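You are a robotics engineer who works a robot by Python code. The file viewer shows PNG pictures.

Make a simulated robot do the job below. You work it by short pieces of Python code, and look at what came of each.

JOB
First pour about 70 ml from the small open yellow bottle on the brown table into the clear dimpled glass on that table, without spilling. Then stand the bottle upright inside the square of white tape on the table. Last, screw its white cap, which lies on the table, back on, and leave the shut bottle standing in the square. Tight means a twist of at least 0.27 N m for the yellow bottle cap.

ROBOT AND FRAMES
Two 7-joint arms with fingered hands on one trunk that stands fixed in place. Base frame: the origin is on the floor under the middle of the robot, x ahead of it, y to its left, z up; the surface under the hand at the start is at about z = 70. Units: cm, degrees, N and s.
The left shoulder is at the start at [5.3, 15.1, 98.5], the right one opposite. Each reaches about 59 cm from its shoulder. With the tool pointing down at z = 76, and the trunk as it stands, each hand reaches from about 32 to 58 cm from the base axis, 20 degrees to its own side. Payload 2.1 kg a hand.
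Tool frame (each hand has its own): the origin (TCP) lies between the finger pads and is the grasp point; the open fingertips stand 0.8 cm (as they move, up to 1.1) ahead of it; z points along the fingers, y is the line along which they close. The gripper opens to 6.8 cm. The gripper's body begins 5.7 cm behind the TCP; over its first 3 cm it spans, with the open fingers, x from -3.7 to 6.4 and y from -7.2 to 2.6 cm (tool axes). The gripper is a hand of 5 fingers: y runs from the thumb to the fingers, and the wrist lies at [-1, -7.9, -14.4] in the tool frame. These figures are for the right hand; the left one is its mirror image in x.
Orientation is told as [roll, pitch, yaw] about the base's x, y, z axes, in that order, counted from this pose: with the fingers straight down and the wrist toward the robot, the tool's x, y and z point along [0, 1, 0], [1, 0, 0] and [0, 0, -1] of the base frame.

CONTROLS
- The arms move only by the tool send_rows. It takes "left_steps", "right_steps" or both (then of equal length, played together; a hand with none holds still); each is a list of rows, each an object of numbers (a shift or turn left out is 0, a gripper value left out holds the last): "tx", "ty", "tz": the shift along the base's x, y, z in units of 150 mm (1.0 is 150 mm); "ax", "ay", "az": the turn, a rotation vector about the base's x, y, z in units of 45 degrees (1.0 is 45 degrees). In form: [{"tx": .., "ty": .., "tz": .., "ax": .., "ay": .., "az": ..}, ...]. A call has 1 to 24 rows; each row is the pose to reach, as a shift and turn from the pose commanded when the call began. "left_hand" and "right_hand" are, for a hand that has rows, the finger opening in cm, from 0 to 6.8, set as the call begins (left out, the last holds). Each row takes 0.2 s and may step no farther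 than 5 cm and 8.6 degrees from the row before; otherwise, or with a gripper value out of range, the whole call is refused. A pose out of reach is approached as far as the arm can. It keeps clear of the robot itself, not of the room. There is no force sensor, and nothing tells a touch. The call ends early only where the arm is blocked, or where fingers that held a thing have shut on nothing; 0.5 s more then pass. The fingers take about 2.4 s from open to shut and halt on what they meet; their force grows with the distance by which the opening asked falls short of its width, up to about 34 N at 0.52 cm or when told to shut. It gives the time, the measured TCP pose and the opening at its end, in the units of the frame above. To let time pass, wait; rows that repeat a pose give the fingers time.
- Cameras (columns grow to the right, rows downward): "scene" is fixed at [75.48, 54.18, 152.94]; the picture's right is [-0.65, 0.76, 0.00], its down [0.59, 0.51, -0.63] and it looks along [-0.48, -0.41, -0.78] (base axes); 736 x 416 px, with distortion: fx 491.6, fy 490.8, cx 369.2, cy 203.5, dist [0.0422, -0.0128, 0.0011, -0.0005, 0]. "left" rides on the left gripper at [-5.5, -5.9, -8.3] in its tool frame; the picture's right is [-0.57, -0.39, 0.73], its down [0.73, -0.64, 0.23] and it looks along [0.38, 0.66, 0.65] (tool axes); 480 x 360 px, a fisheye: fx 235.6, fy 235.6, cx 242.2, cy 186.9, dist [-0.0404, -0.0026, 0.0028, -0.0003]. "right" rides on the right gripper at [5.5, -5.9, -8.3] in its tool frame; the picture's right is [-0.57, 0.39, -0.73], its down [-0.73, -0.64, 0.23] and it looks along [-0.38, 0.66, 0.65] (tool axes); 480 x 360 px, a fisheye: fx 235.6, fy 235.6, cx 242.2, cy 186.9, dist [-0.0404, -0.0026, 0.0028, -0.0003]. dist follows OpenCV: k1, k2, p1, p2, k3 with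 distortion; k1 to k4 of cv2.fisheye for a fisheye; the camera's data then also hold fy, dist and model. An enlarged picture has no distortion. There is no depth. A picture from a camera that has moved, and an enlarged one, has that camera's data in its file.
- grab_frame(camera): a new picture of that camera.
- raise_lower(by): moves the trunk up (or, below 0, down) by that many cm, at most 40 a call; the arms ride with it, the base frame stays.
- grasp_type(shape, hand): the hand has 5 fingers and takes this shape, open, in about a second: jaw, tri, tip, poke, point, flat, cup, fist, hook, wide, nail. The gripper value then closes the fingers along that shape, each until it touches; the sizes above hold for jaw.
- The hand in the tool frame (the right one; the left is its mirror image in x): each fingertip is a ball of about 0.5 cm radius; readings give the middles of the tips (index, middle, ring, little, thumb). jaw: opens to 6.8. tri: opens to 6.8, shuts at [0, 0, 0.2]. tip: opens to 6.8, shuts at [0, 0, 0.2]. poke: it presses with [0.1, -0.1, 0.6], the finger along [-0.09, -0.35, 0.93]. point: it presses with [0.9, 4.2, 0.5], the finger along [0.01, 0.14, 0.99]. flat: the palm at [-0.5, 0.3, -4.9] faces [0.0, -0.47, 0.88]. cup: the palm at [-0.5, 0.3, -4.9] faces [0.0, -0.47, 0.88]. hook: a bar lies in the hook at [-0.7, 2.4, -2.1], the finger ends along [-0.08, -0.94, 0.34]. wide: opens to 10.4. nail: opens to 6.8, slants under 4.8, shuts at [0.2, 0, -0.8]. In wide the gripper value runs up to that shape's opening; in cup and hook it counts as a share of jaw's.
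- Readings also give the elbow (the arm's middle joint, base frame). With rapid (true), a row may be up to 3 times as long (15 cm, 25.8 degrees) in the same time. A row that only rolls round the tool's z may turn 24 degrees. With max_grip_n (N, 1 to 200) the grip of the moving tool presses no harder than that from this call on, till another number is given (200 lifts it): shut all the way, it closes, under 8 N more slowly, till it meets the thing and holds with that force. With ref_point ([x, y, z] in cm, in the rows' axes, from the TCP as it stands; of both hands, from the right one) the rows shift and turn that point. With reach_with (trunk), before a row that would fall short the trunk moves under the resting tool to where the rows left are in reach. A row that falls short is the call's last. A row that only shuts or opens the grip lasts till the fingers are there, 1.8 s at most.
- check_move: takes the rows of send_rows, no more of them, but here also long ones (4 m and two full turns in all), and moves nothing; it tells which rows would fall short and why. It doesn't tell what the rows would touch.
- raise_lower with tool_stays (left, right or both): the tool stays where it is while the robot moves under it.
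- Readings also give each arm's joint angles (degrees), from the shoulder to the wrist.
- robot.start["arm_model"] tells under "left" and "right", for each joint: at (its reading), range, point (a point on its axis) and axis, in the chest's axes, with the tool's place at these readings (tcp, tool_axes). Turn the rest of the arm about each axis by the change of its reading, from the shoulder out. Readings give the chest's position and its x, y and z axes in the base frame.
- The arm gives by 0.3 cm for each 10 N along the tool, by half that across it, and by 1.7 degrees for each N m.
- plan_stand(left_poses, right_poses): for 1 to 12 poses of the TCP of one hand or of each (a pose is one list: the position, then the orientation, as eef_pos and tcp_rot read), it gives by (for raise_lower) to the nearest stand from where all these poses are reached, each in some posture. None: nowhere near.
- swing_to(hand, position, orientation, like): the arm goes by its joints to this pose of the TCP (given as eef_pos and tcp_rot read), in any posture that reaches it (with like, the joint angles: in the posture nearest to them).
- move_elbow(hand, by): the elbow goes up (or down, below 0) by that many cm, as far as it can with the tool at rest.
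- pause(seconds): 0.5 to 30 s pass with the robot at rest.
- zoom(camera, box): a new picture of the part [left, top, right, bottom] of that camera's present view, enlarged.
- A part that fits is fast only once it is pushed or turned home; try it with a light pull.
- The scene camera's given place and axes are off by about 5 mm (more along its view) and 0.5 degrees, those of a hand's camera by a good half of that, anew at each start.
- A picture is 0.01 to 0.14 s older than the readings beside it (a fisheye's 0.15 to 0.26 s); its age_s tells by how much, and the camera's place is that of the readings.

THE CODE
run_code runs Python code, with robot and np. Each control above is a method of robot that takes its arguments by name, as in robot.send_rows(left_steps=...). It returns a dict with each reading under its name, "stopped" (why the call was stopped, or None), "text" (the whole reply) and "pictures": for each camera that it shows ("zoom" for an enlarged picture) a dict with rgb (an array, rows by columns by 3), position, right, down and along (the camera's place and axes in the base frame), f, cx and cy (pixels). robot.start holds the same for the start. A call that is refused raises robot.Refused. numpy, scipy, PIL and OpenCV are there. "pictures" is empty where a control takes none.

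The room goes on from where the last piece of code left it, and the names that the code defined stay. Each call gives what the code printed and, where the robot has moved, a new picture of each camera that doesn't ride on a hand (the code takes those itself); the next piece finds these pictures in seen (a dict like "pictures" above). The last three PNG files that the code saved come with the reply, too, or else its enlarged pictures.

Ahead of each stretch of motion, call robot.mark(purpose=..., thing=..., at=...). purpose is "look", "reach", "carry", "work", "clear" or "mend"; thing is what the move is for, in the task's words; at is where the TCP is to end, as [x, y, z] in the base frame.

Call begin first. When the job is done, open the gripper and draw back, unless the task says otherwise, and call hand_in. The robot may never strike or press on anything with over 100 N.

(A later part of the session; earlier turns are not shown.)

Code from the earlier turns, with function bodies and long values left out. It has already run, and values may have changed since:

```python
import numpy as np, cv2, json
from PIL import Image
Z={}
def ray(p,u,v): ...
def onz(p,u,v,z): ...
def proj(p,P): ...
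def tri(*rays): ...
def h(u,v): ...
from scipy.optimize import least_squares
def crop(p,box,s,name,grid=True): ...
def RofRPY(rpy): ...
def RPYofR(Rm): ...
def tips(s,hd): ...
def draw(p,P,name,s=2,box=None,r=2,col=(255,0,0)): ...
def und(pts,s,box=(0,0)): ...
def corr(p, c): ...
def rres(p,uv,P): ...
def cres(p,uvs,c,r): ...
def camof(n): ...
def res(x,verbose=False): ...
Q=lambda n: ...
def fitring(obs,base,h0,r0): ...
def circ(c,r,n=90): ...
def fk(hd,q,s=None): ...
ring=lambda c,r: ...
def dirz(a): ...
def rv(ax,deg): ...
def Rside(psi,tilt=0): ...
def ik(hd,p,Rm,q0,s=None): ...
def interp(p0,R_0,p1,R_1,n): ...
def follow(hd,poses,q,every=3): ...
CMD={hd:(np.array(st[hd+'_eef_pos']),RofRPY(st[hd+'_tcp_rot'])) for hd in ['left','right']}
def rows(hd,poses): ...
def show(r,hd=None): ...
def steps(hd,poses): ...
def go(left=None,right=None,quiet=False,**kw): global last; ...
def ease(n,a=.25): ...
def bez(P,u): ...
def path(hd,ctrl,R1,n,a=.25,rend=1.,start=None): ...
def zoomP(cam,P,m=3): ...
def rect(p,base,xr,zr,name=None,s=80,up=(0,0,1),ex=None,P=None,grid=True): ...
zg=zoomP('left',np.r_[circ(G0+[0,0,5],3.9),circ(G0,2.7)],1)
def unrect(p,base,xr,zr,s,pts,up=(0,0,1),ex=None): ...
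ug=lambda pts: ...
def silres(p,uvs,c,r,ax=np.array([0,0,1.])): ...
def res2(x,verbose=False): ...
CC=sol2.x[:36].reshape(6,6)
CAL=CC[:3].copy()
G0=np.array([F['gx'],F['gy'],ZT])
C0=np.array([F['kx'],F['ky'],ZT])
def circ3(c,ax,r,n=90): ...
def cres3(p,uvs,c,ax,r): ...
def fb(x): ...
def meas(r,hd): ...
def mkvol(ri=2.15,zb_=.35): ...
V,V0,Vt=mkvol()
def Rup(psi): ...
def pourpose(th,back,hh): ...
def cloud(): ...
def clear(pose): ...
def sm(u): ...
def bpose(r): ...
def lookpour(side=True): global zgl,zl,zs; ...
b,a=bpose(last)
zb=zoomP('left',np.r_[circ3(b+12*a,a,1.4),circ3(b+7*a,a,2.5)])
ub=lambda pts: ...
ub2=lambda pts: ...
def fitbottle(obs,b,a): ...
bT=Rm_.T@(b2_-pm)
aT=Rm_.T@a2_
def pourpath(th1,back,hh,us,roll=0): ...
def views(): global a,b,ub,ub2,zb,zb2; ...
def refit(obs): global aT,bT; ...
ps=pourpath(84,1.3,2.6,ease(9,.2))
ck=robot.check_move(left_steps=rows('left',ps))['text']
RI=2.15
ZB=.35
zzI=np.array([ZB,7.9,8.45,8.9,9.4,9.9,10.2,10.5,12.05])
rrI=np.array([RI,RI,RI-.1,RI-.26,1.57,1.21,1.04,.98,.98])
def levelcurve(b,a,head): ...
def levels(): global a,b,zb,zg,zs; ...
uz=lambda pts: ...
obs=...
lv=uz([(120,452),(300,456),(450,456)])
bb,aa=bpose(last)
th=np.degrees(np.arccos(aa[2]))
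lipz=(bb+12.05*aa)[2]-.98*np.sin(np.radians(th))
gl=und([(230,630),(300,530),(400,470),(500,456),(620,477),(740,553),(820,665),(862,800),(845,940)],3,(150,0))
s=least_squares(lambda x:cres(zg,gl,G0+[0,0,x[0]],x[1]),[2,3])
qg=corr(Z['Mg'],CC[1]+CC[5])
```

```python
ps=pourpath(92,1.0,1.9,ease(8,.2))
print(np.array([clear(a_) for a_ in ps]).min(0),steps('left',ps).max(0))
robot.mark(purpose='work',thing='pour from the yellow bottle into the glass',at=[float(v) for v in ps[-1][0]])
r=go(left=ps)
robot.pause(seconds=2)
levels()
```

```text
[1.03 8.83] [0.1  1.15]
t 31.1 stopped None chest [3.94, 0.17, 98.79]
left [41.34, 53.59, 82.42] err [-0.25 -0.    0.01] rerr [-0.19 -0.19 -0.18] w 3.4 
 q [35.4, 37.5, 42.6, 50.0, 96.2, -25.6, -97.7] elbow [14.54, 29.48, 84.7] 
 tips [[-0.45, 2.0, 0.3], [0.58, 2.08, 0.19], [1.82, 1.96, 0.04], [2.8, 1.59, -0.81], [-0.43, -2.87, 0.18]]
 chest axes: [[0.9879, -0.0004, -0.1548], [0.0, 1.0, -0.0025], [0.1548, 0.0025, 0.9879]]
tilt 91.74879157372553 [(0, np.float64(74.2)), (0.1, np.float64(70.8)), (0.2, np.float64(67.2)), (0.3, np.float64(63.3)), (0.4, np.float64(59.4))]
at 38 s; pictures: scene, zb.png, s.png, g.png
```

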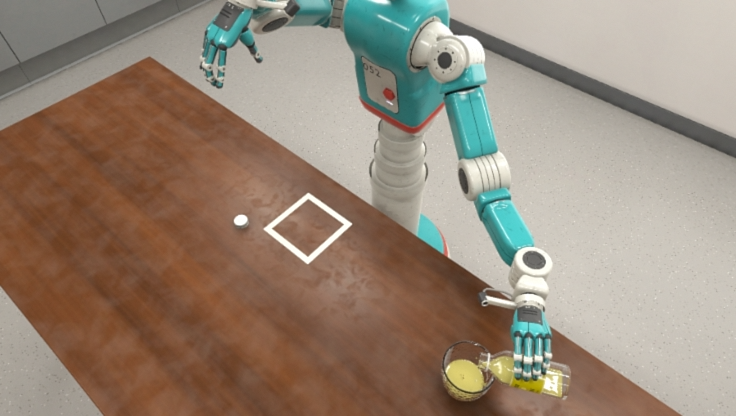

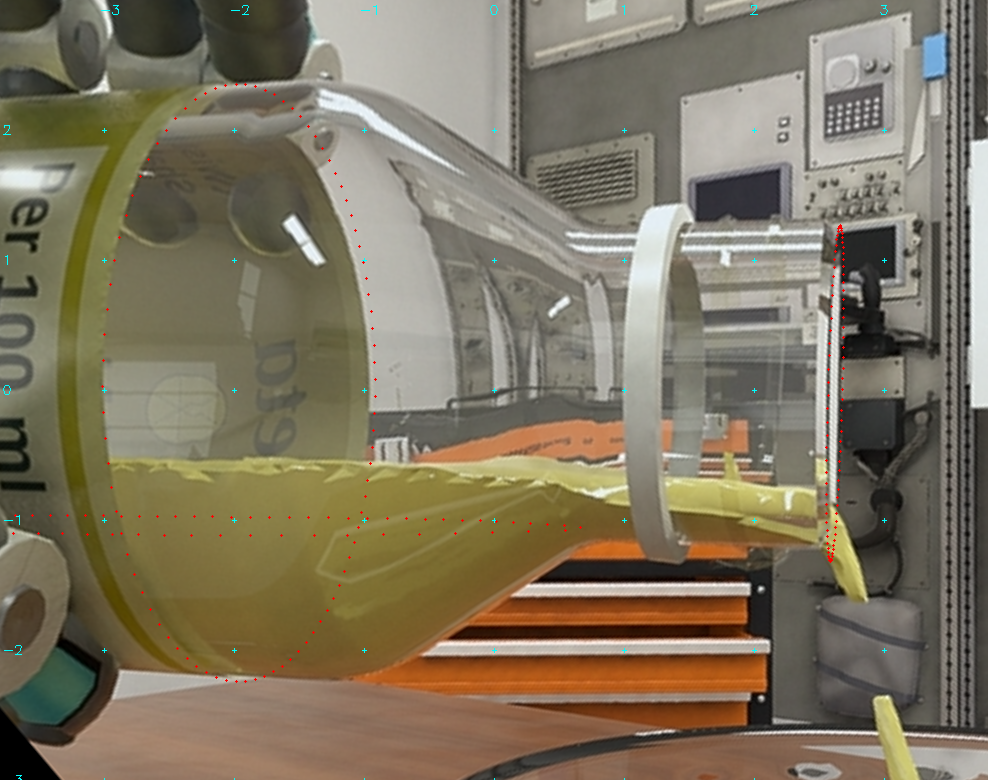

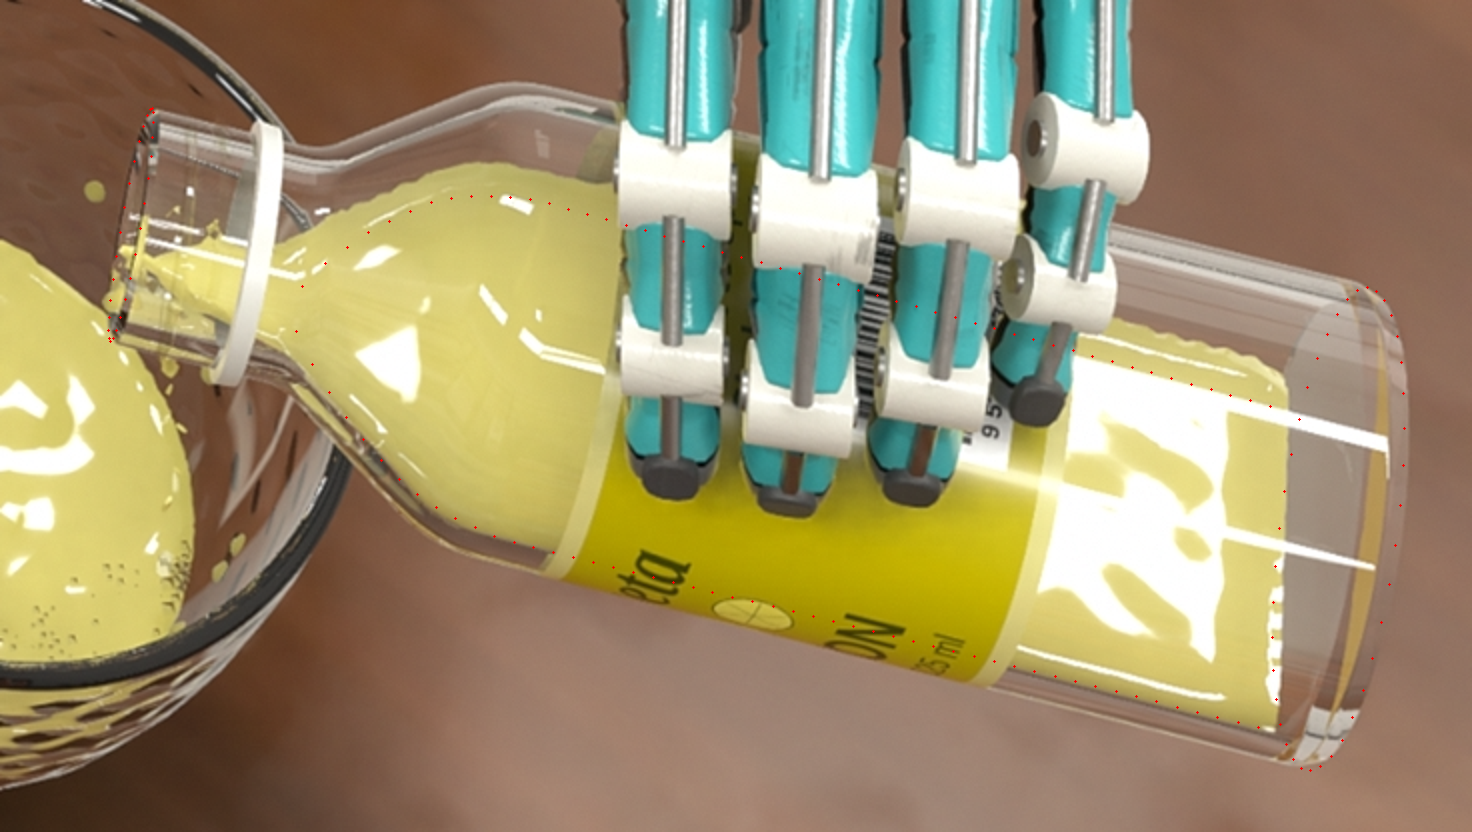

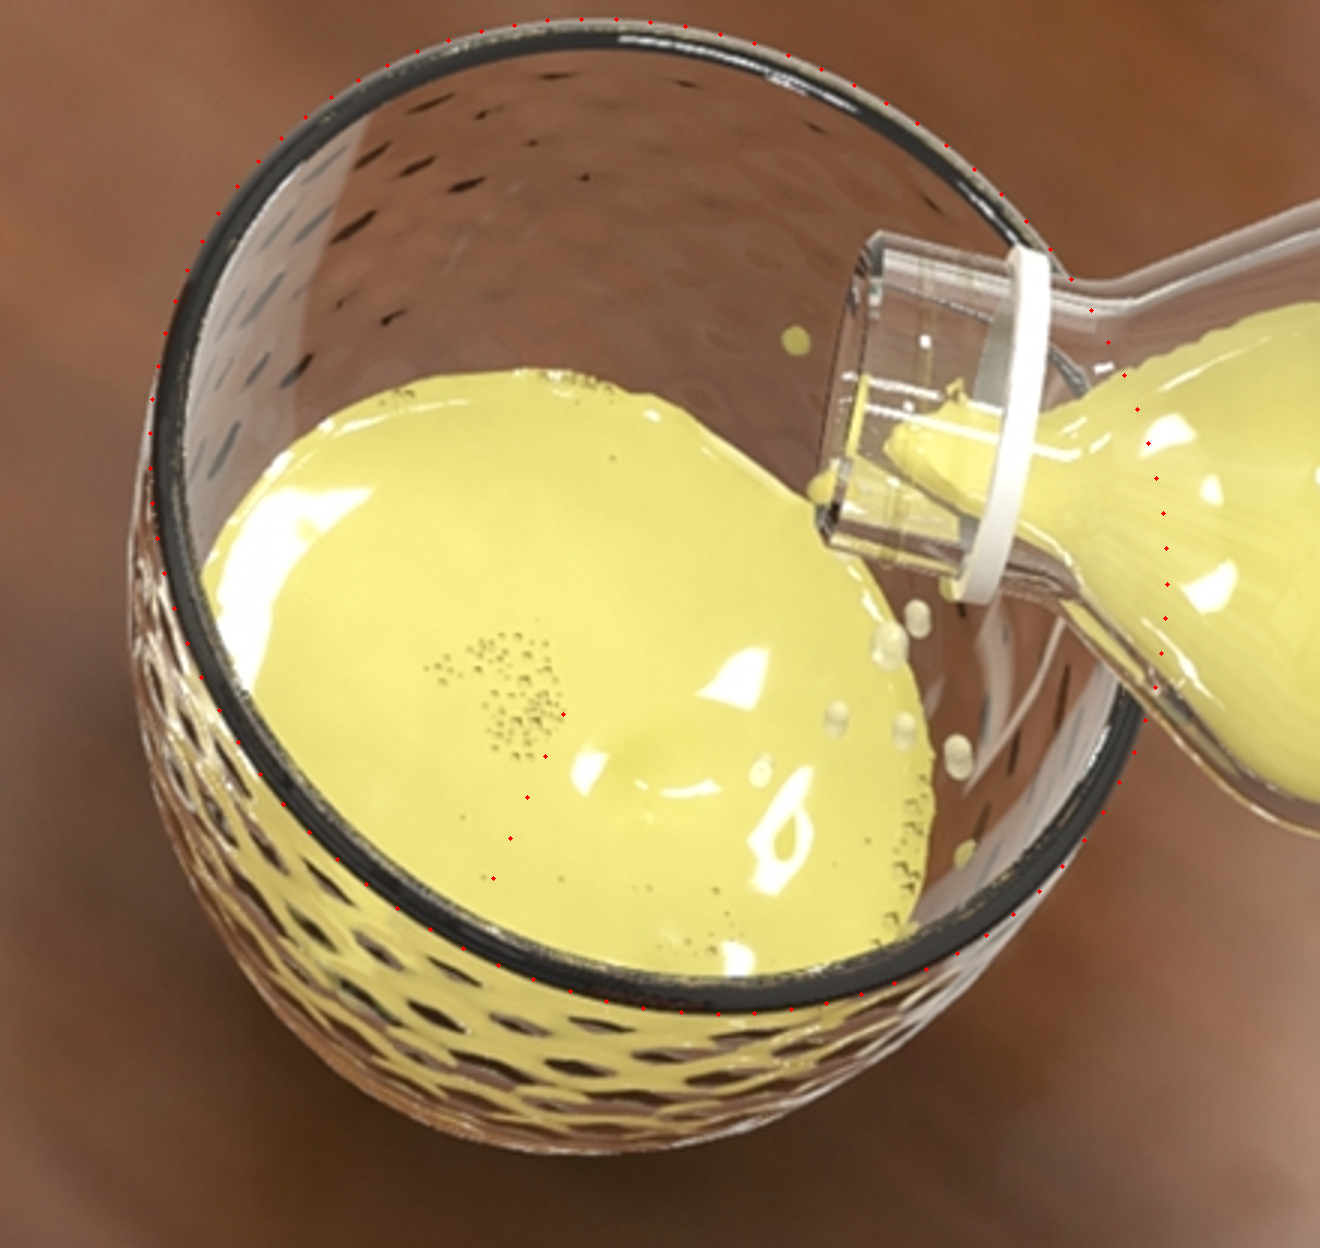

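```python
def Vg(z,floor=1.2):
    zz=np.arange(floor+.005,z,.01);return np.sum(np.pi*np.interp(zz,[1,1.2,1.5,2,2.47,3,3.5,4,4.5,5],[2.0,2.1,2.3,2.56,2.76,2.97,3.14,3.28,3.39,3.48])**2)*.01
gl=und([(205,572),(270,465),(350,405),(450,376),(560,368),(680,405),(780,478),(880,590),(932,750),(915,915)],3,(150,0))
s=least_squares(lambda x:cres(zg,gl,G0+[0,0,x[0]],x[1]),[2,3]);print(s.x,s.fun,Vg(s.x[0]),Vg(2.47))
def glasslevel(zg):
    # far edge of the yellow surface, found along rays from its middle
    im=zg['rgb'].astype(float);c=proj(zg,G0+[0,0,3.5])[0];pts=[]
    for an in np.radians(np.r_[np.arange(205,300,6),np.arange(-15,25,6)]):
        rr=np.arange(60,170,.25);u=c[0]+rr*np.cos(an);v=c[1]+rr*np.sin(an)
        g=cv2.remap(im[...,1].astype(np.float32),u[None].astype(np.float32),v[None].astype(np.float32),cv2.INTER_LINEAR)[0]
        i=np.argmax(g<180);pts.append((u[i],v[i]))
    s=least_squares(lambda x:cres(zg,pts,G0+[0,0,x[0]],x[1]),[3,3],loss='soft_l1',f_scale=.03)
    s2=least_squares(lambda x:cres(zg,pts,G0+[0,0,x[0]],np.interp(x[0],[2.47,3,3.5,4,4.5,5],[2.76,2.97,3.14,3.28,3.39,3.48])),[3],loss='soft_l1',f_scale=.03)
    print('glass',s.x,Vg(s.x[0]),s2.x,Vg(s2.x[0]),np.abs(s2.fun).mean())
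glasslevel(zg);levels();glasslevel(zg)
```

```text
[3.5  3.14] [-0.03  0.    0.01 -0.02  0.03  0.02 -0.05  0.01  0.    0.03] 52.63859404060417 24.301357645767034
glass [3.45 3.14] 51.098221624345335 [3.47] 51.712364022948464 0.03171841276160202
tilt 91.74879157372553 [(0, np.float64(74.2)), (0.1, np.float64(70.8)), (0.2, np.float64(67.2)), (0.3, np.float64(63.3)), (0.4, np.float64(59.4))]

glass [3.6  3.09] 55.76378151098522 [3.47] 51.712364022948464 0.0485439635347282
at 38 s; pictures: zb.png, s.png, g.png
```

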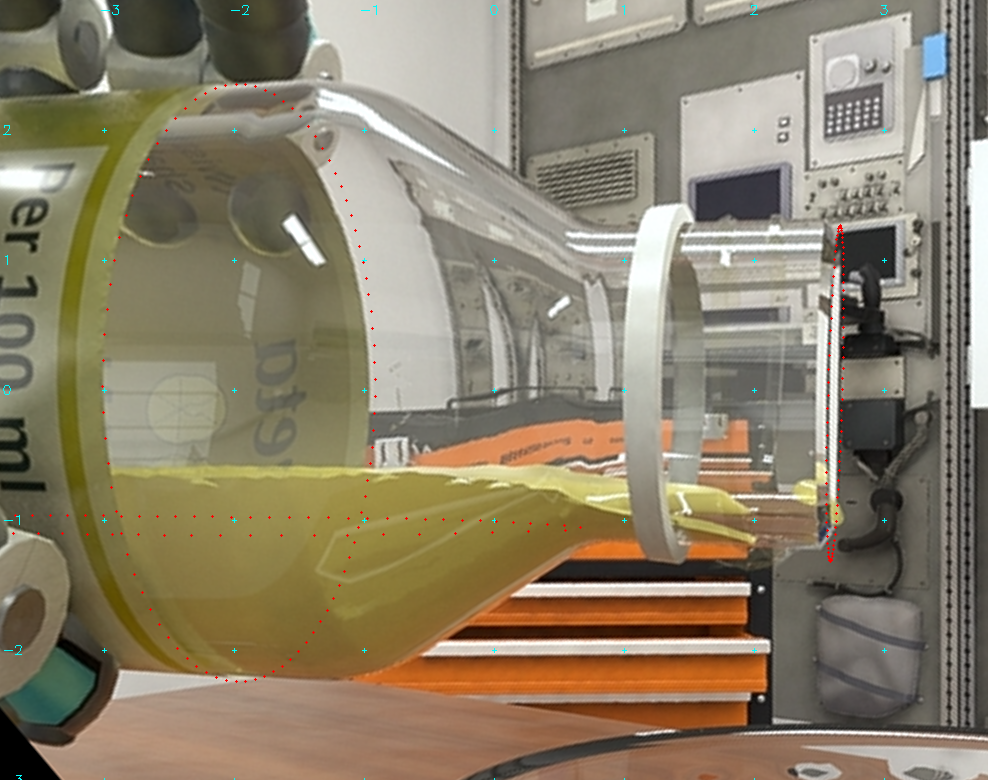

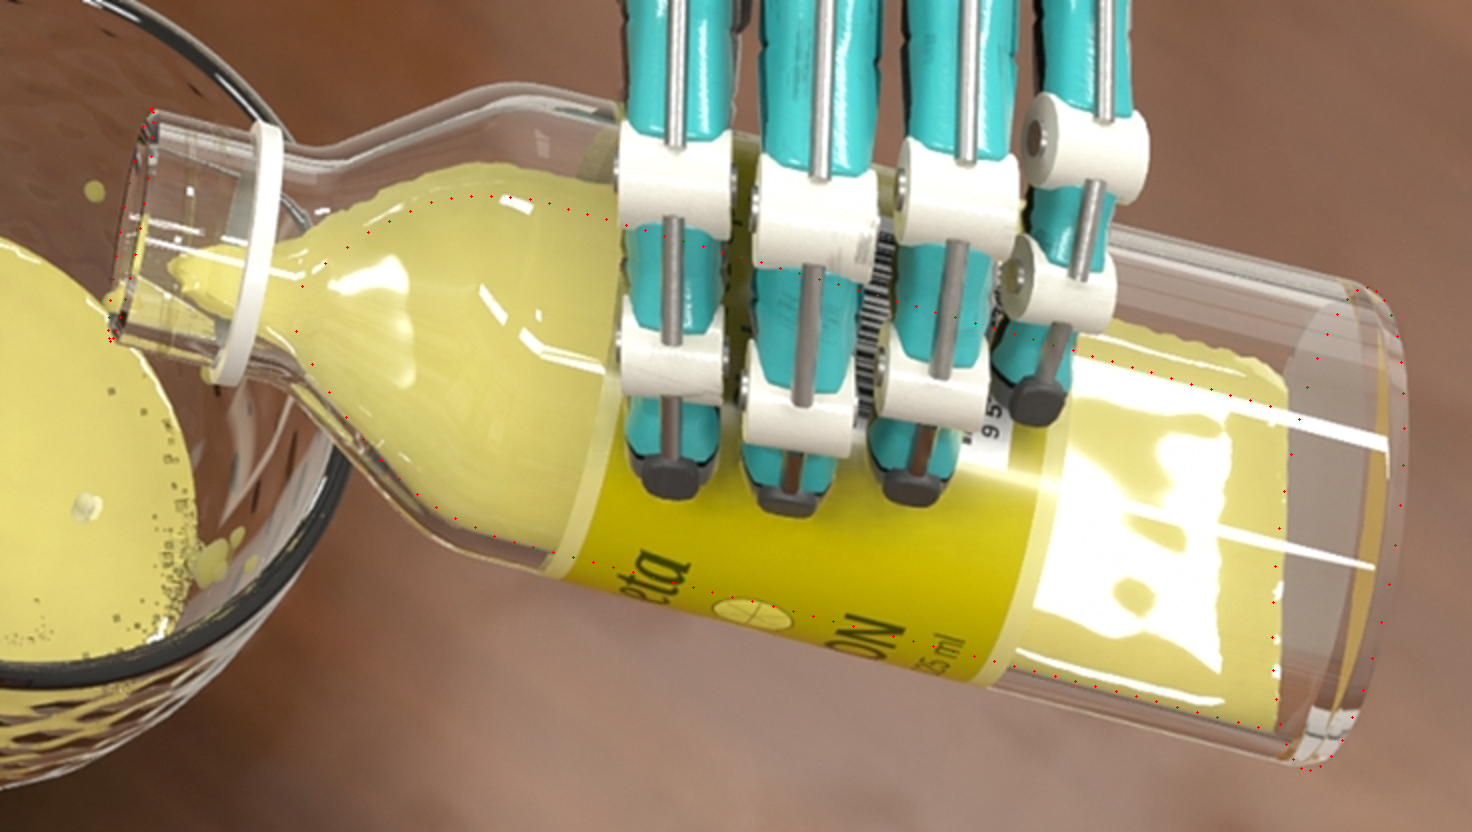

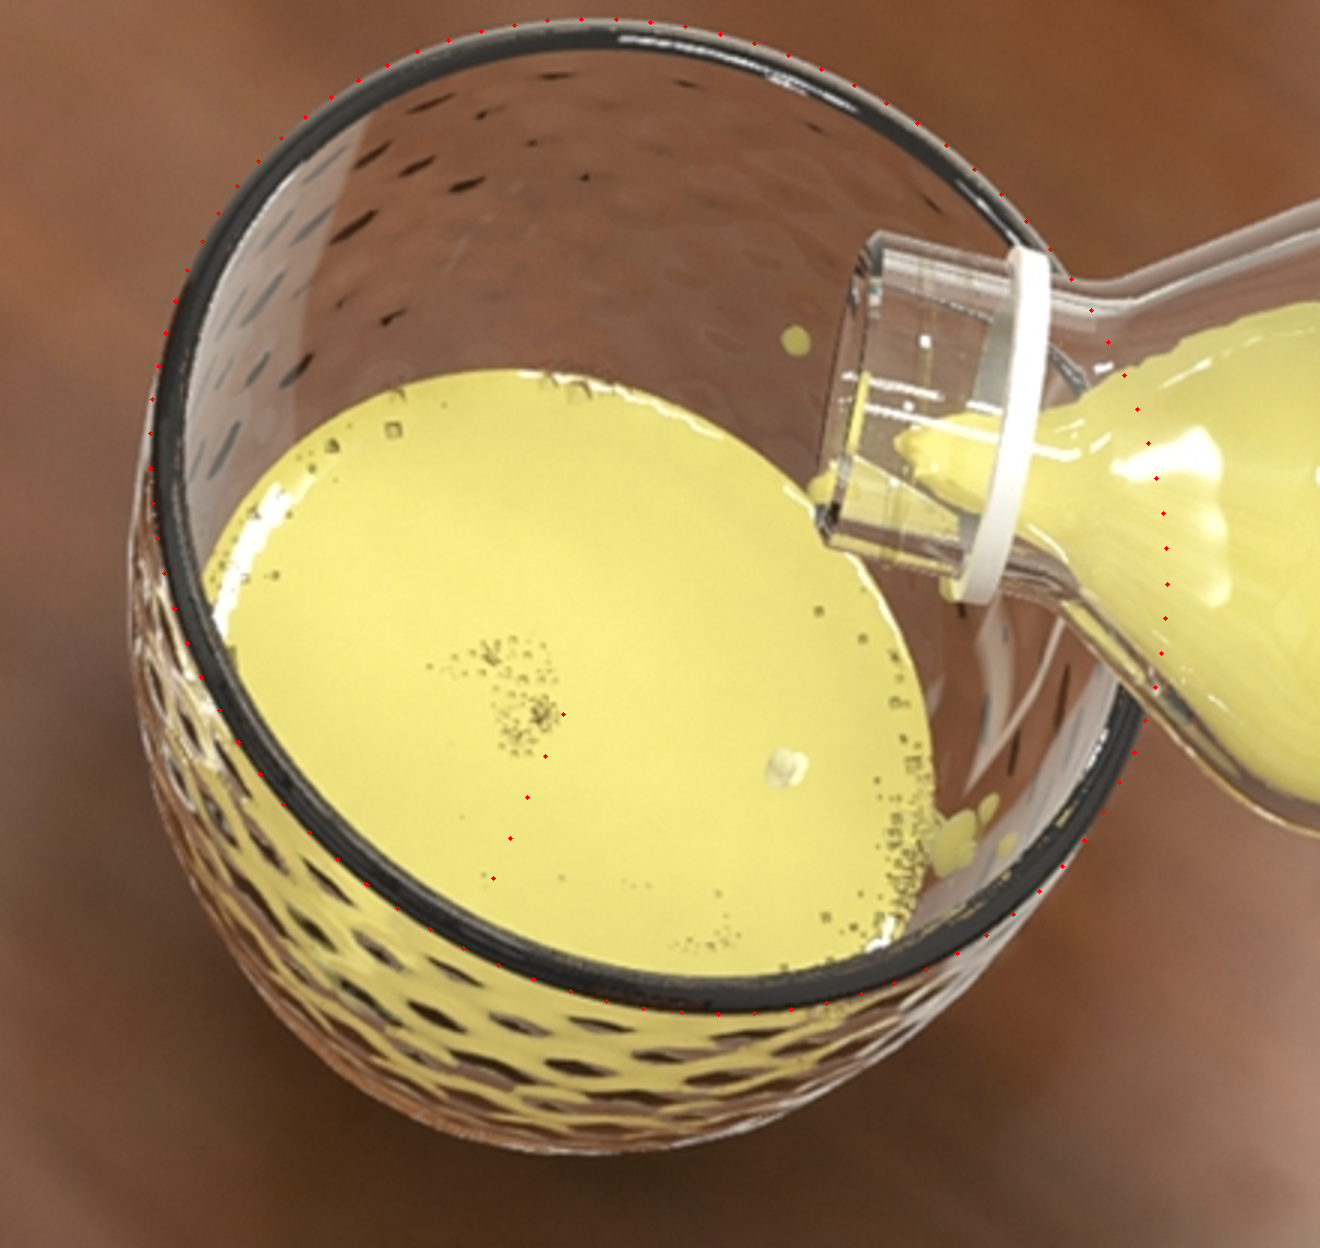

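```python
obs=[(zb,uz([(760,220),(790,548)]),None,1.18),(zb,uz([(20,96),(180,86),(200,673),(130,671)]),None,2.35),
 (zb,uz([(104,400),(112,260),(135,590),(369,400)]),7.58,2.36),(zb,uz([(839,380)]),12.05,1.12),
 (zs,und([(155,110),(150,200),(118,342),(120,240)],2),12.03,1.19),(zs,und([(560,579),(990,688),(1270,759),(600,98),(1120,227),(1330,274)],2),None,2.35),(zs,und([(1411,420),(1385,620),(1340,740)],2),.05,2.31)]
lv=uz([(120,467),(300,468),(450,467)])
refit(obs)
bb,aa=bpose(last);th=np.degrees(np.arccos(aa[2]));lipz=(bb+12.05*aa)[2]-.98*np.sin(np.radians(th))
for uv in lv:
    o,d=ray(zb,*uv);dist=np.linalg.norm((bb+8.5*aa-o))
    print([round((o+d*(dist+e))[2]-lipz,2) for e in (-1.8,0,1.8)])
print(th,[(h_,round(V0-V(th,h_),1)) for h_ in (0,.1,.2,.3,.4,.5)])
draw(zs,np.r_[circ3(bb+12.05*aa,aa,1.19,30),circ3(bb,aa,2.35,40),circ3(bb+ZB*aa,aa,RI,80),levelcurve(bb,aa,.38)],'s.png',2,None,1)
zgl=zoomP('left',np.r_[circ(G0+[0,0,1],2.4),circ(G0+[0,0,4],3.4)],1)
_=rect(zgl,G0,(-5,5),(-3,8),'zg2.png',90,P=np.r_[circ(G0+[0,0,3.5],3.14),circ(G0,2.15),circ(G0+[0,0,1.2],2.1),circ(G0+[0,0,8.8],4)])
zt=zoomP('scene',np.r_[circ(G0,9)],1);Image.fromarray(zt['rgb']).resize((1472,832)).save('t.png')
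```

```text
res [ 0.    0.01 -0.    0.   -0.   -0.    0.02 -0.03 -0.02  0.04 -0.    0.03  0.01 -0.03 -0.01  0.04  0.01  0.01  0.    0.01 -0.01  0.02  0.07  0.03
  0.02]
[ 6.1  -1.16  0.51] [-56.71   4.93  -6.57] at grip [-0.2  -0.62 -0.22] tilt 91.26631586136423 az -64.30435305539243 mouth [43.42 48.1  81.87]
[np.float64(0.39), np.float64(0.4), np.float64(0.41)]
[np.float64(0.38), np.float64(0.39), np.float64(0.4)]
[np.float64(0.39), np.float64(0.4), np.float64(0.41)]
91.26631586136423 [(0, np.float64(72.3)), (0.1, np.float64(68.8)), (0.2, np.float64(65.0)), (0.3, np.float64(61.2)), (0.4, np.float64(57.2)), (0.5, np.float64(53.1))]
at 38 s; pictures: s.png, zg2.png, t.png
```

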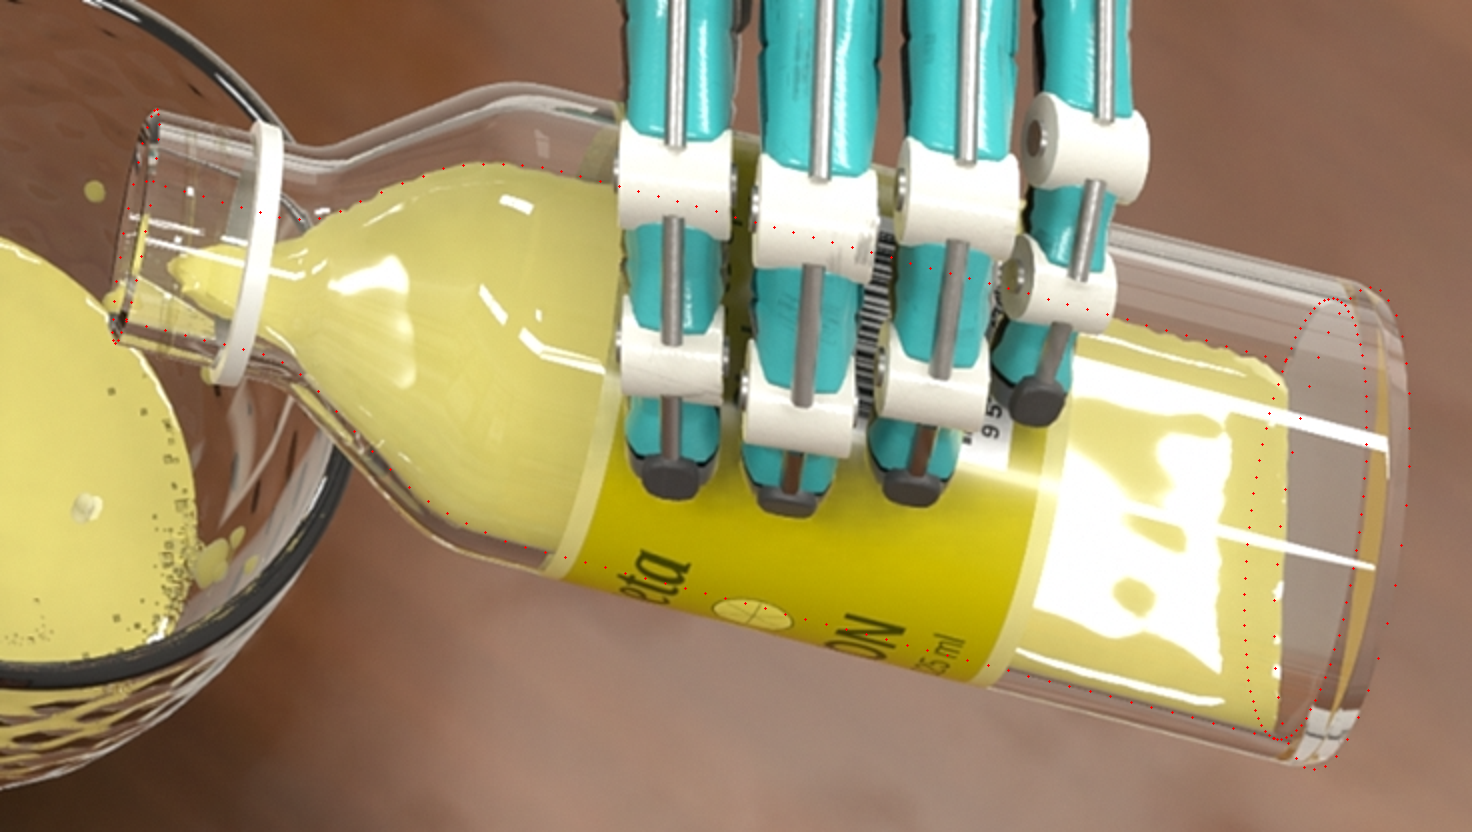

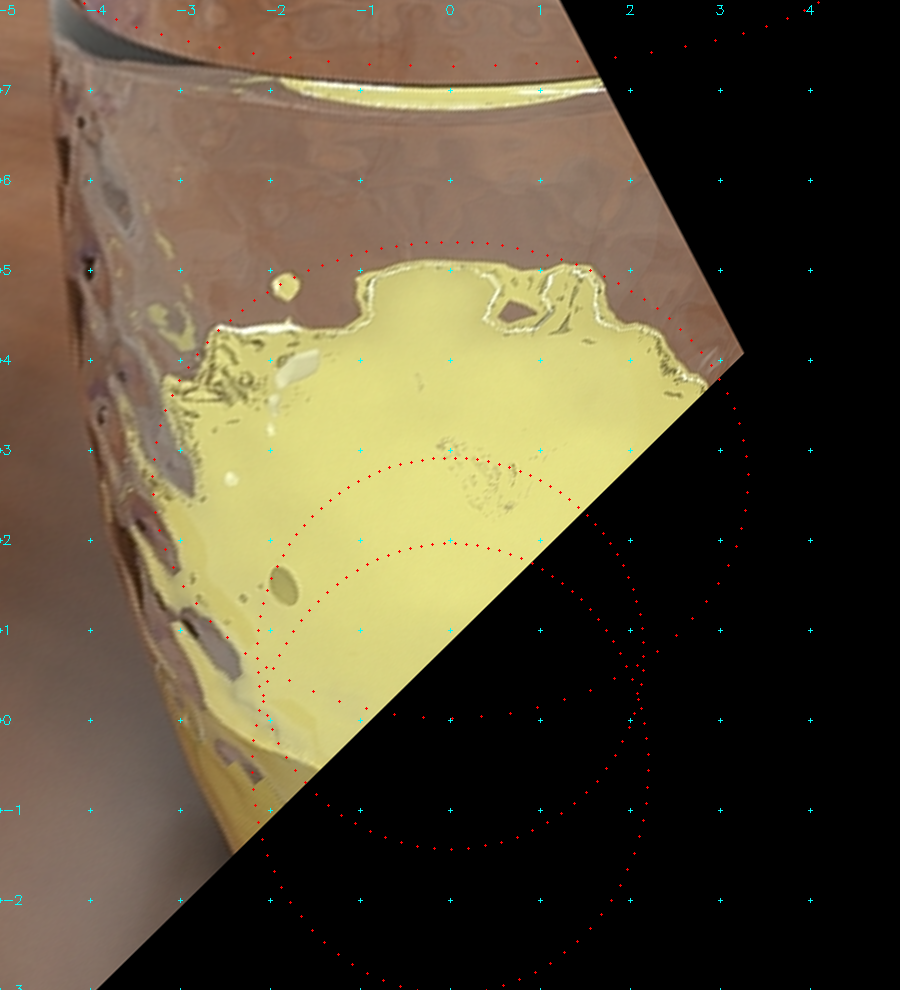

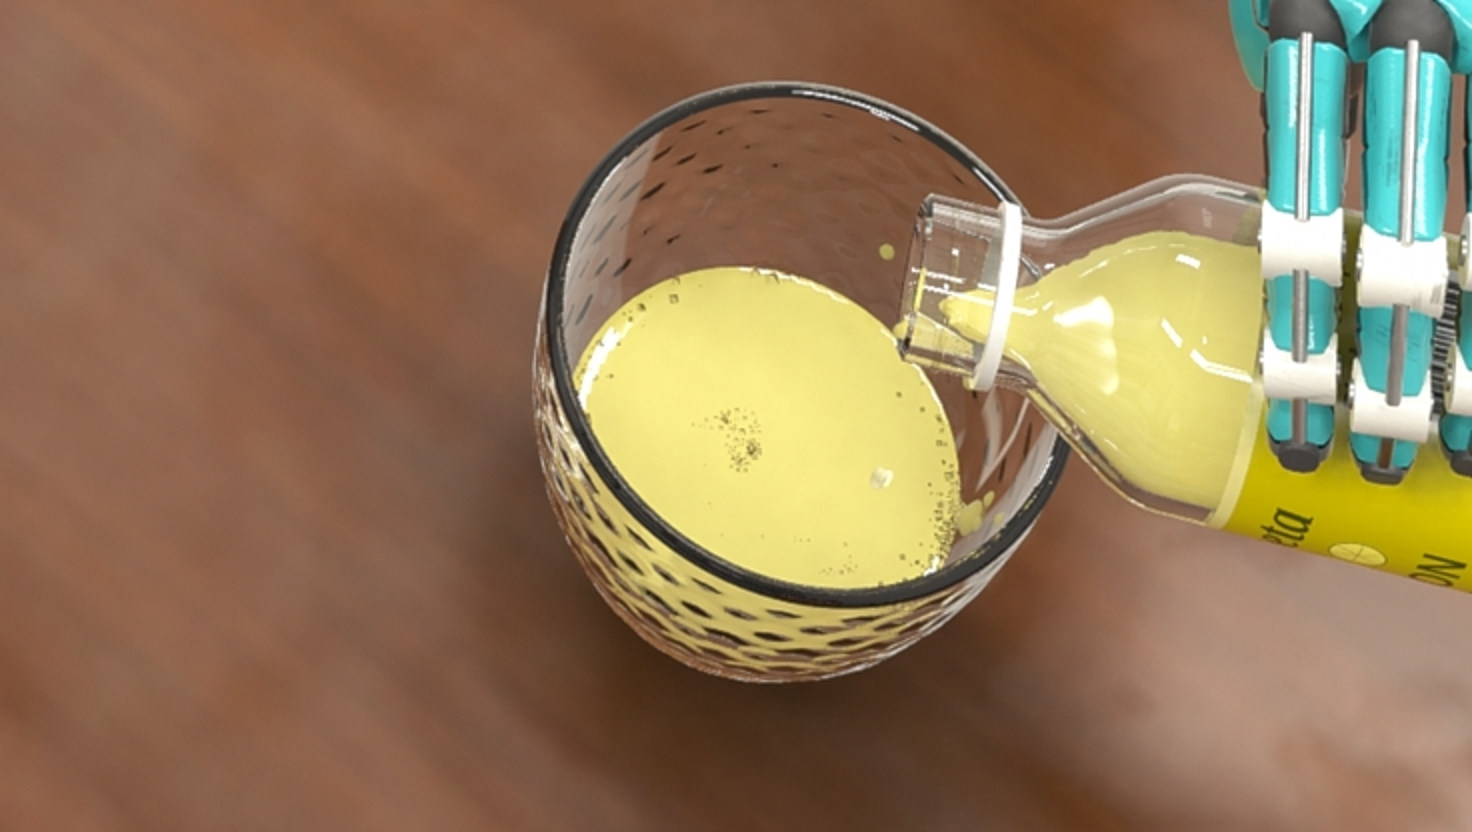

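```python
a_=CMD['left'][1]@aT;thc=np.degrees(np.arccos(a_[2]));print(thc,[round(V0-V(th+d,.39),1) for d in (2.5,3,3.3,3.6)])
ps=pourpath(thc+3.3,1.0,1.8,ease(4,.2))
print(np.array([clear(a_) for a_ in ps]).min(0),steps('left',ps).max(0))
robot.mark(purpose='work',thing='pour from the yellow bottle into the glass',at=[float(v) for v in ps[-1][0]])
r=go(left=ps)
robot.pause(seconds=2)
levels();glasslevel(zg)
```

```text
91.51801996813566 [np.float64(68.7), np.float64(70.7), np.float64(72.0), np.float64(73.2)]
[1.08 8.84] [0.07 1.02]
t 39.0 stopped None chest [3.95, 0.16, 98.79]
left [41.32, 53.41, 82.56] err [-0.3  -0.04 -0.01] rerr [0.01 0.3  0.04] w 3.4 
 q [34.1, 37.2, 41.5, 52.4, 94.4, -24.5, -97.7] elbow [13.79, 29.61, 84.79] 
 tips [[-0.45, 2.0, 0.3], [0.58, 2.08, 0.19], [1.82, 1.96, 0.04], [2.8, 1.59, -0.81], [-0.43, -2.87, 0.18]]
 chest axes: [[0.9879, -0.0004, -0.1549], [0.0, 1.0, -0.0024], [0.1549, 0.0024, 0.9879]]
tilt 94.95874659260791 [(0, np.float64(85.6)), (0.1, np.float64(82.9)), (0.2, np.float64(79.9)), (0.3, np.float64(76.6)), (0.4, np.float64(73.2))]

glass [4.25 3.29] 77.41890613542115 [4.17] 74.63831217206257 0.020236869455853023
at 45 s; pictures: scene, zb.png, s.png, g.png
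```

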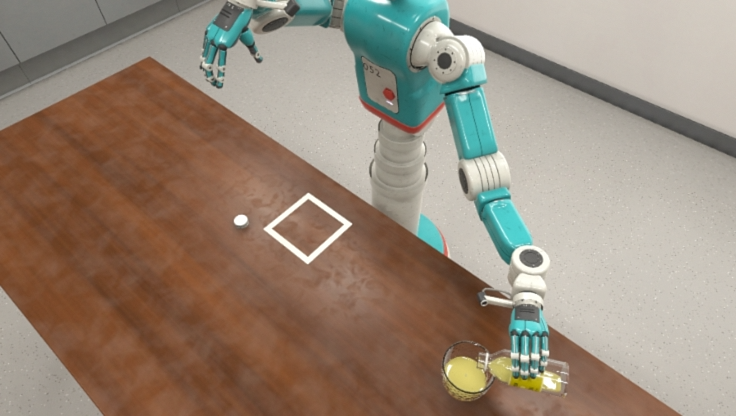

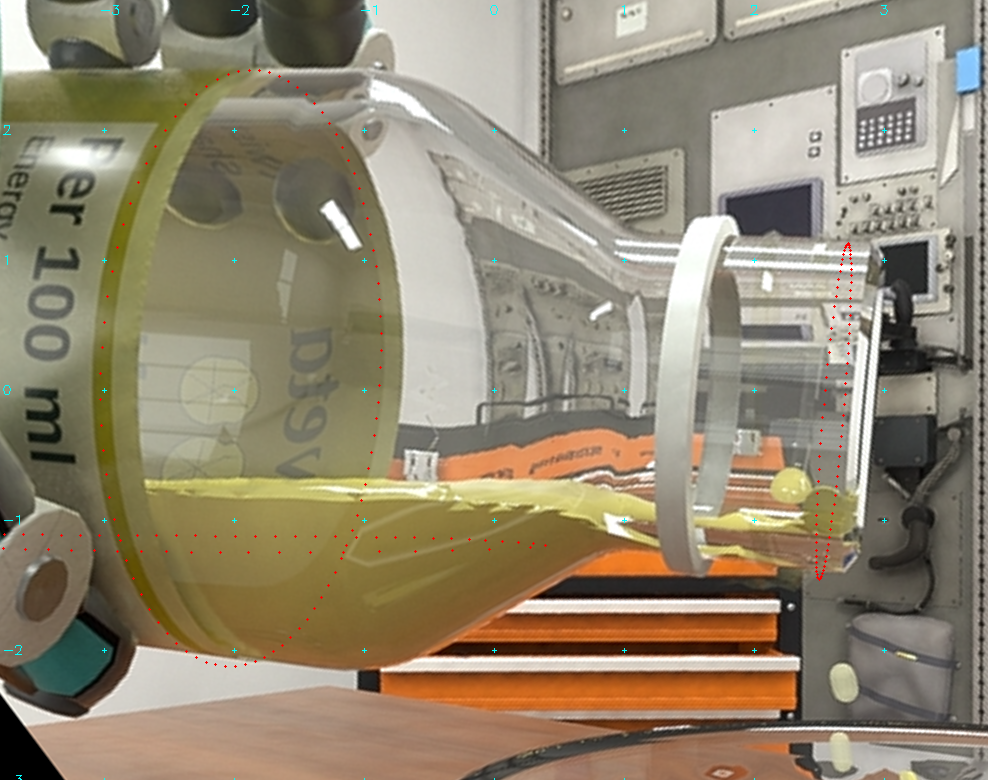

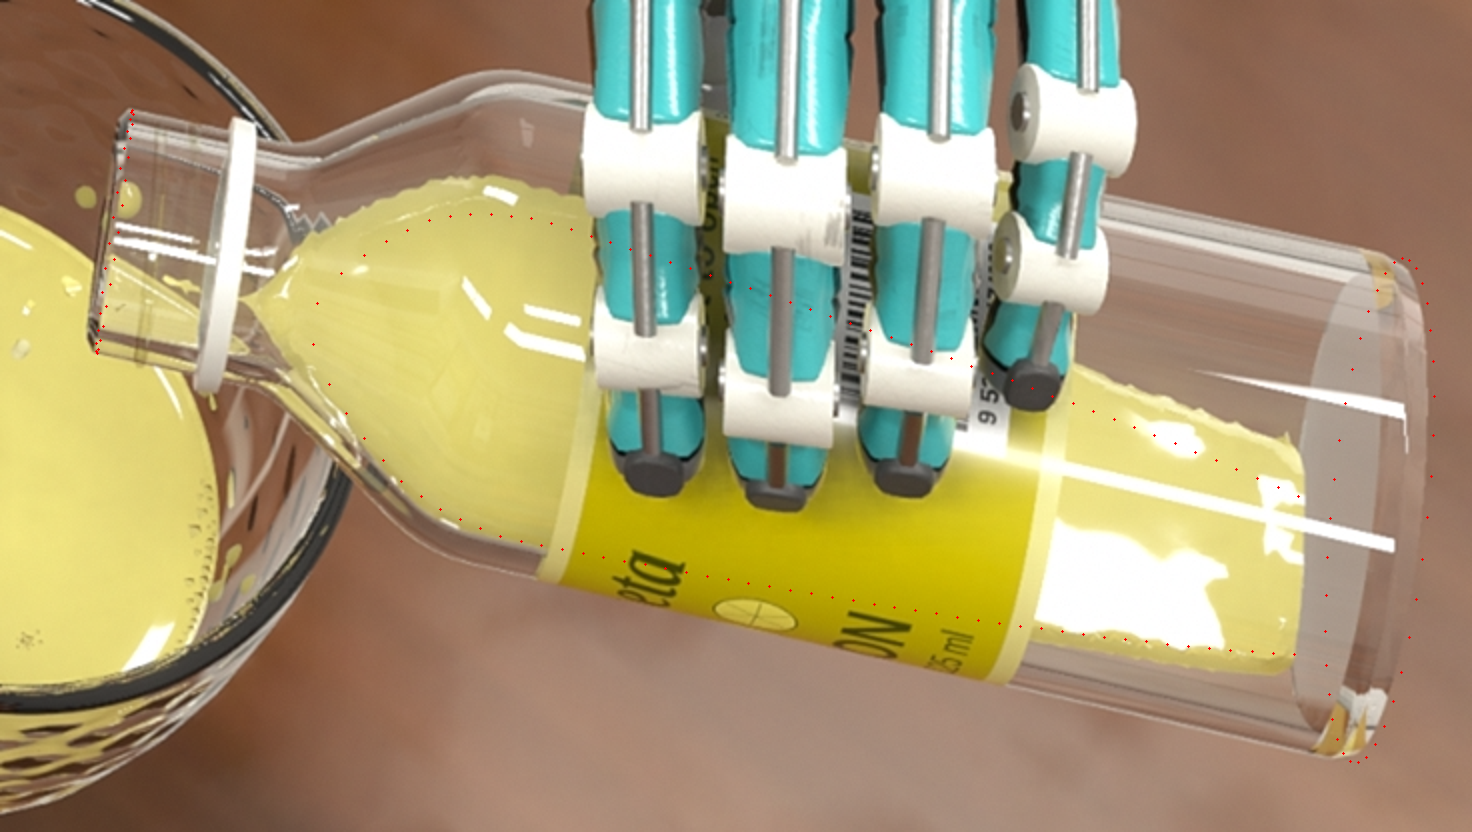

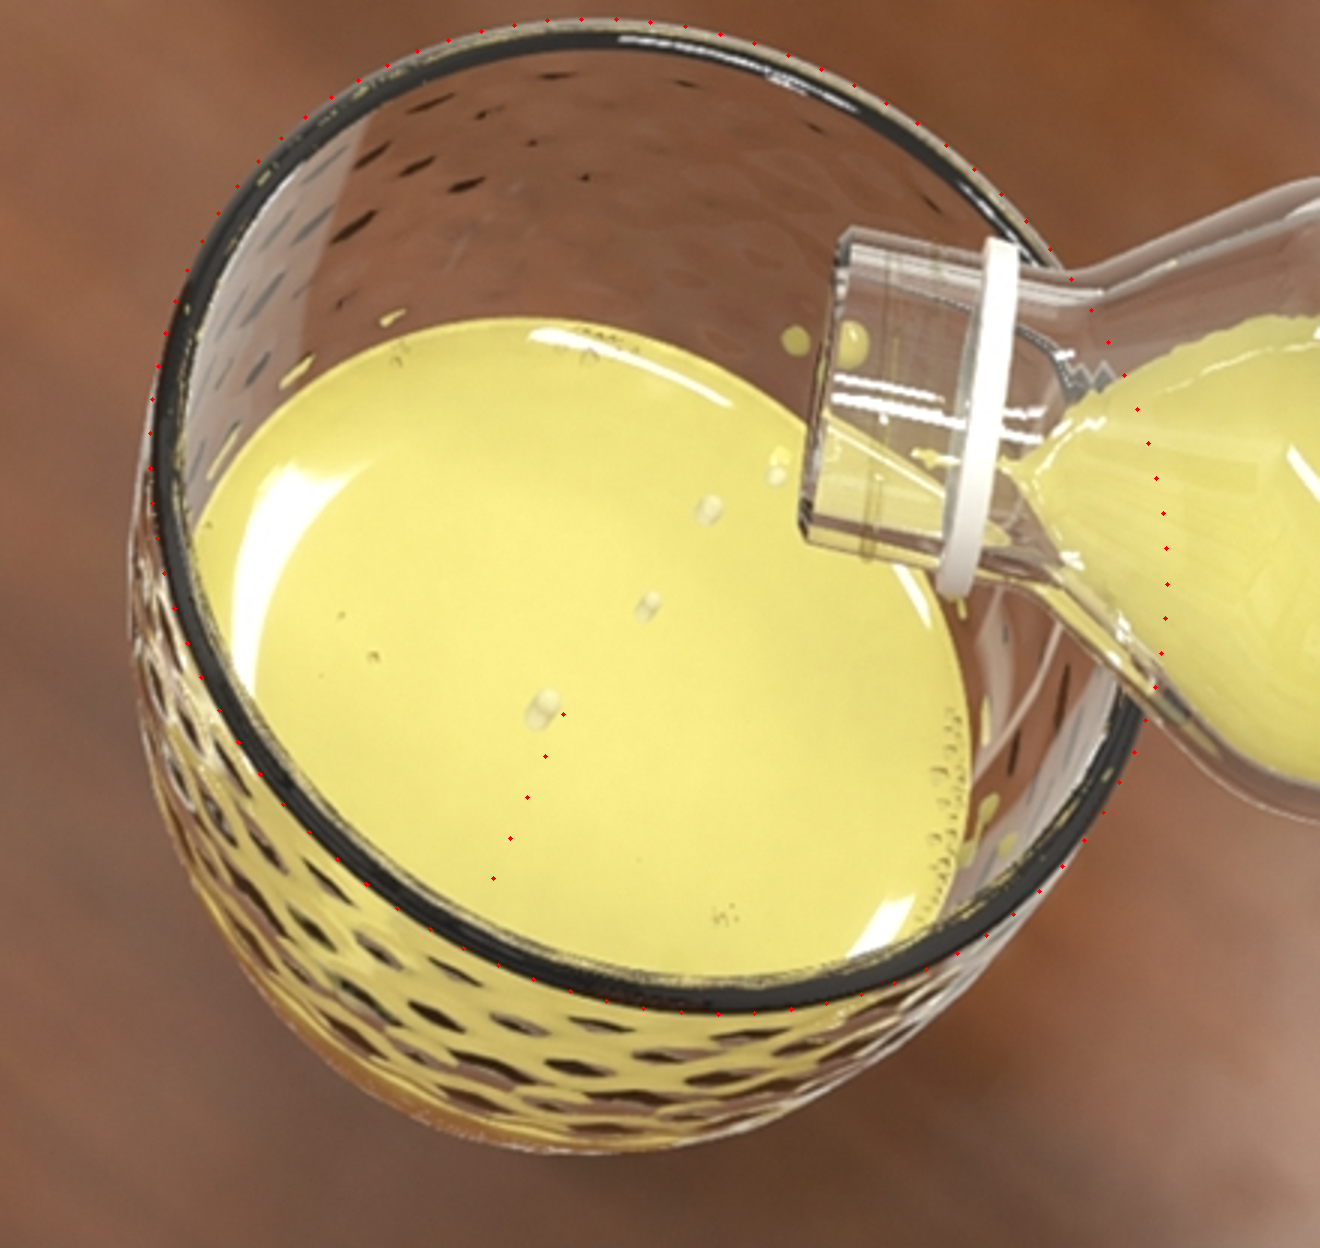

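```python
ps=pourpath(55,1.8,4.4,ease(8,.25))
print(np.array([clear(a_) for a_ in ps]).min(0),steps('left',ps).max(0))
robot.mark(purpose='work',thing='tip the yellow bottle back to end the pour',at=[float(v) for v in ps[-1][0]])
r=go(left=ps)
lookpour()
def Rdown(yaw): return RofRPY([0,0,yaw])
qr=np.array(last['right_joint angles'])
for name,p in [('cap',C0+[0,0,1.1]),('mouth',np.array([37.0,4.3,82.2]))]:
    print(name)
    q0=follow('right',interp(*CMD['right'],p,Rdown(30),8),qr,8)
    for sg in (1,-1):
        q=q0
        for yaw in 30+sg*np.arange(10,181,10):
            q,e=ik('right',p,Rdown(yaw),q)
            if yaw%30==0 or e>.3: print(yaw,np.round(q),round(e,2),fk('right',q)[2][3])
            if e>.3: break
```

```text
[1.11 5.28] [0.36 6.64]
t 46.6 stopped None chest [3.94, 0.17, 98.79]
left [41.14, 54.15, 81.03] err [-0.15  0.01 -0.02] rerr [-0.01  0.02  0.05] w 3.4 
 q [40.4, 40.0, 46.2, 36.9, 101.6, -28.4, -74.8] elbow [15.0, 30.54, 86.45] 
 tips [[-0.45, 2.0, 0.3], [0.58, 2.08, 0.19], [1.82, 1.96, 0.04], [2.8, 1.59, -0.81], [-0.43, -2.87, 0.18]]
 chest axes: [[0.9879, -0.0004, -0.1548], [0.0, 1.0, -0.0025], [0.1548, 0.0025, 0.9879]]
tilt 55.00216654166555 mouth [42.89 49.4  84.04]
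cap
7 [45.89 -5.91 71.23] [ 58.  22. -54.  73.  44. -57.   8.] 0.01 elbow [ 22.21 -21.38  86.02]
60 [ 63.  18. -50.  54.  72. -60. -42.] 0.03 [ 23.65 -19.92  87.49]
90 [ 76.   3. -46.  15.  82. -74. -92.] 0.95 [ 26.2  -14.53  91.83]
0 [ 55.  16. -52.  77.  18. -71.  45.] 0.01 [ 21.85 -19.25  84.71]
-30 [ 56.   6. -50.  68.   3. -86.  71.] 0.01 [ 22.53 -15.32  84.92]
-60 [ 64.  -8. -47.  41.  -4. -93.  95.] 0.02 [ 23.86 -10.16  87.87]
-80 [ 74. -18. -43.  14.  -3. -89. 111.] 1.06 [24.49 -6.71 91.9 ]
mouth
7 [37.   4.3 82.2] [ 68.  14. -61. 106.  38. -90.  42.] 0.0 elbow [ 24.65 -18.24  88.66]
60 [ 69.  18. -58.  99.  59. -78.   7.] 0.01 [ 24.67 -19.61  89.24]
90 [ 72.  14. -55.  84.  79. -81. -32.] 0.01 [ 25.36 -18.21  90.18]
120 [ 78.   4. -55.  61.  90. -94. -68.] 0.02 [ 26.34 -14.55  92.31]
150 [  90.  -13.  -59.   22.   91. -109. -111.] 0.15 [25.95 -7.86 96.67]
160 [  92.  -18.  -61.   15.   89. -112. -123.] 0.75 [25.39 -6.3  97.52]
0 [  68.    5.  -63.  103.   24. -108.   68.] 0.01 [ 24.77 -14.78  88.39]
-30 [  84.   -0.  -79.   90.   39. -115.  107.] 0.03 [ 26.51 -12.45  93.52]
-60 [  97.  -10.  -93.   70.   64. -115.  135.] 0.01 [26.3  -8.76 97.63]
-90 [ 101.  -23. -103.   41.   84. -115.  149.] 0.02 [24.48 -4.4  98.7 ]
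-100 [ 102.  -23. -106.   37.   91. -115.  156.] 0.64 [24.42 -4.29 98.85]
at 47 s; pictures: scene, l.png, s.png
```

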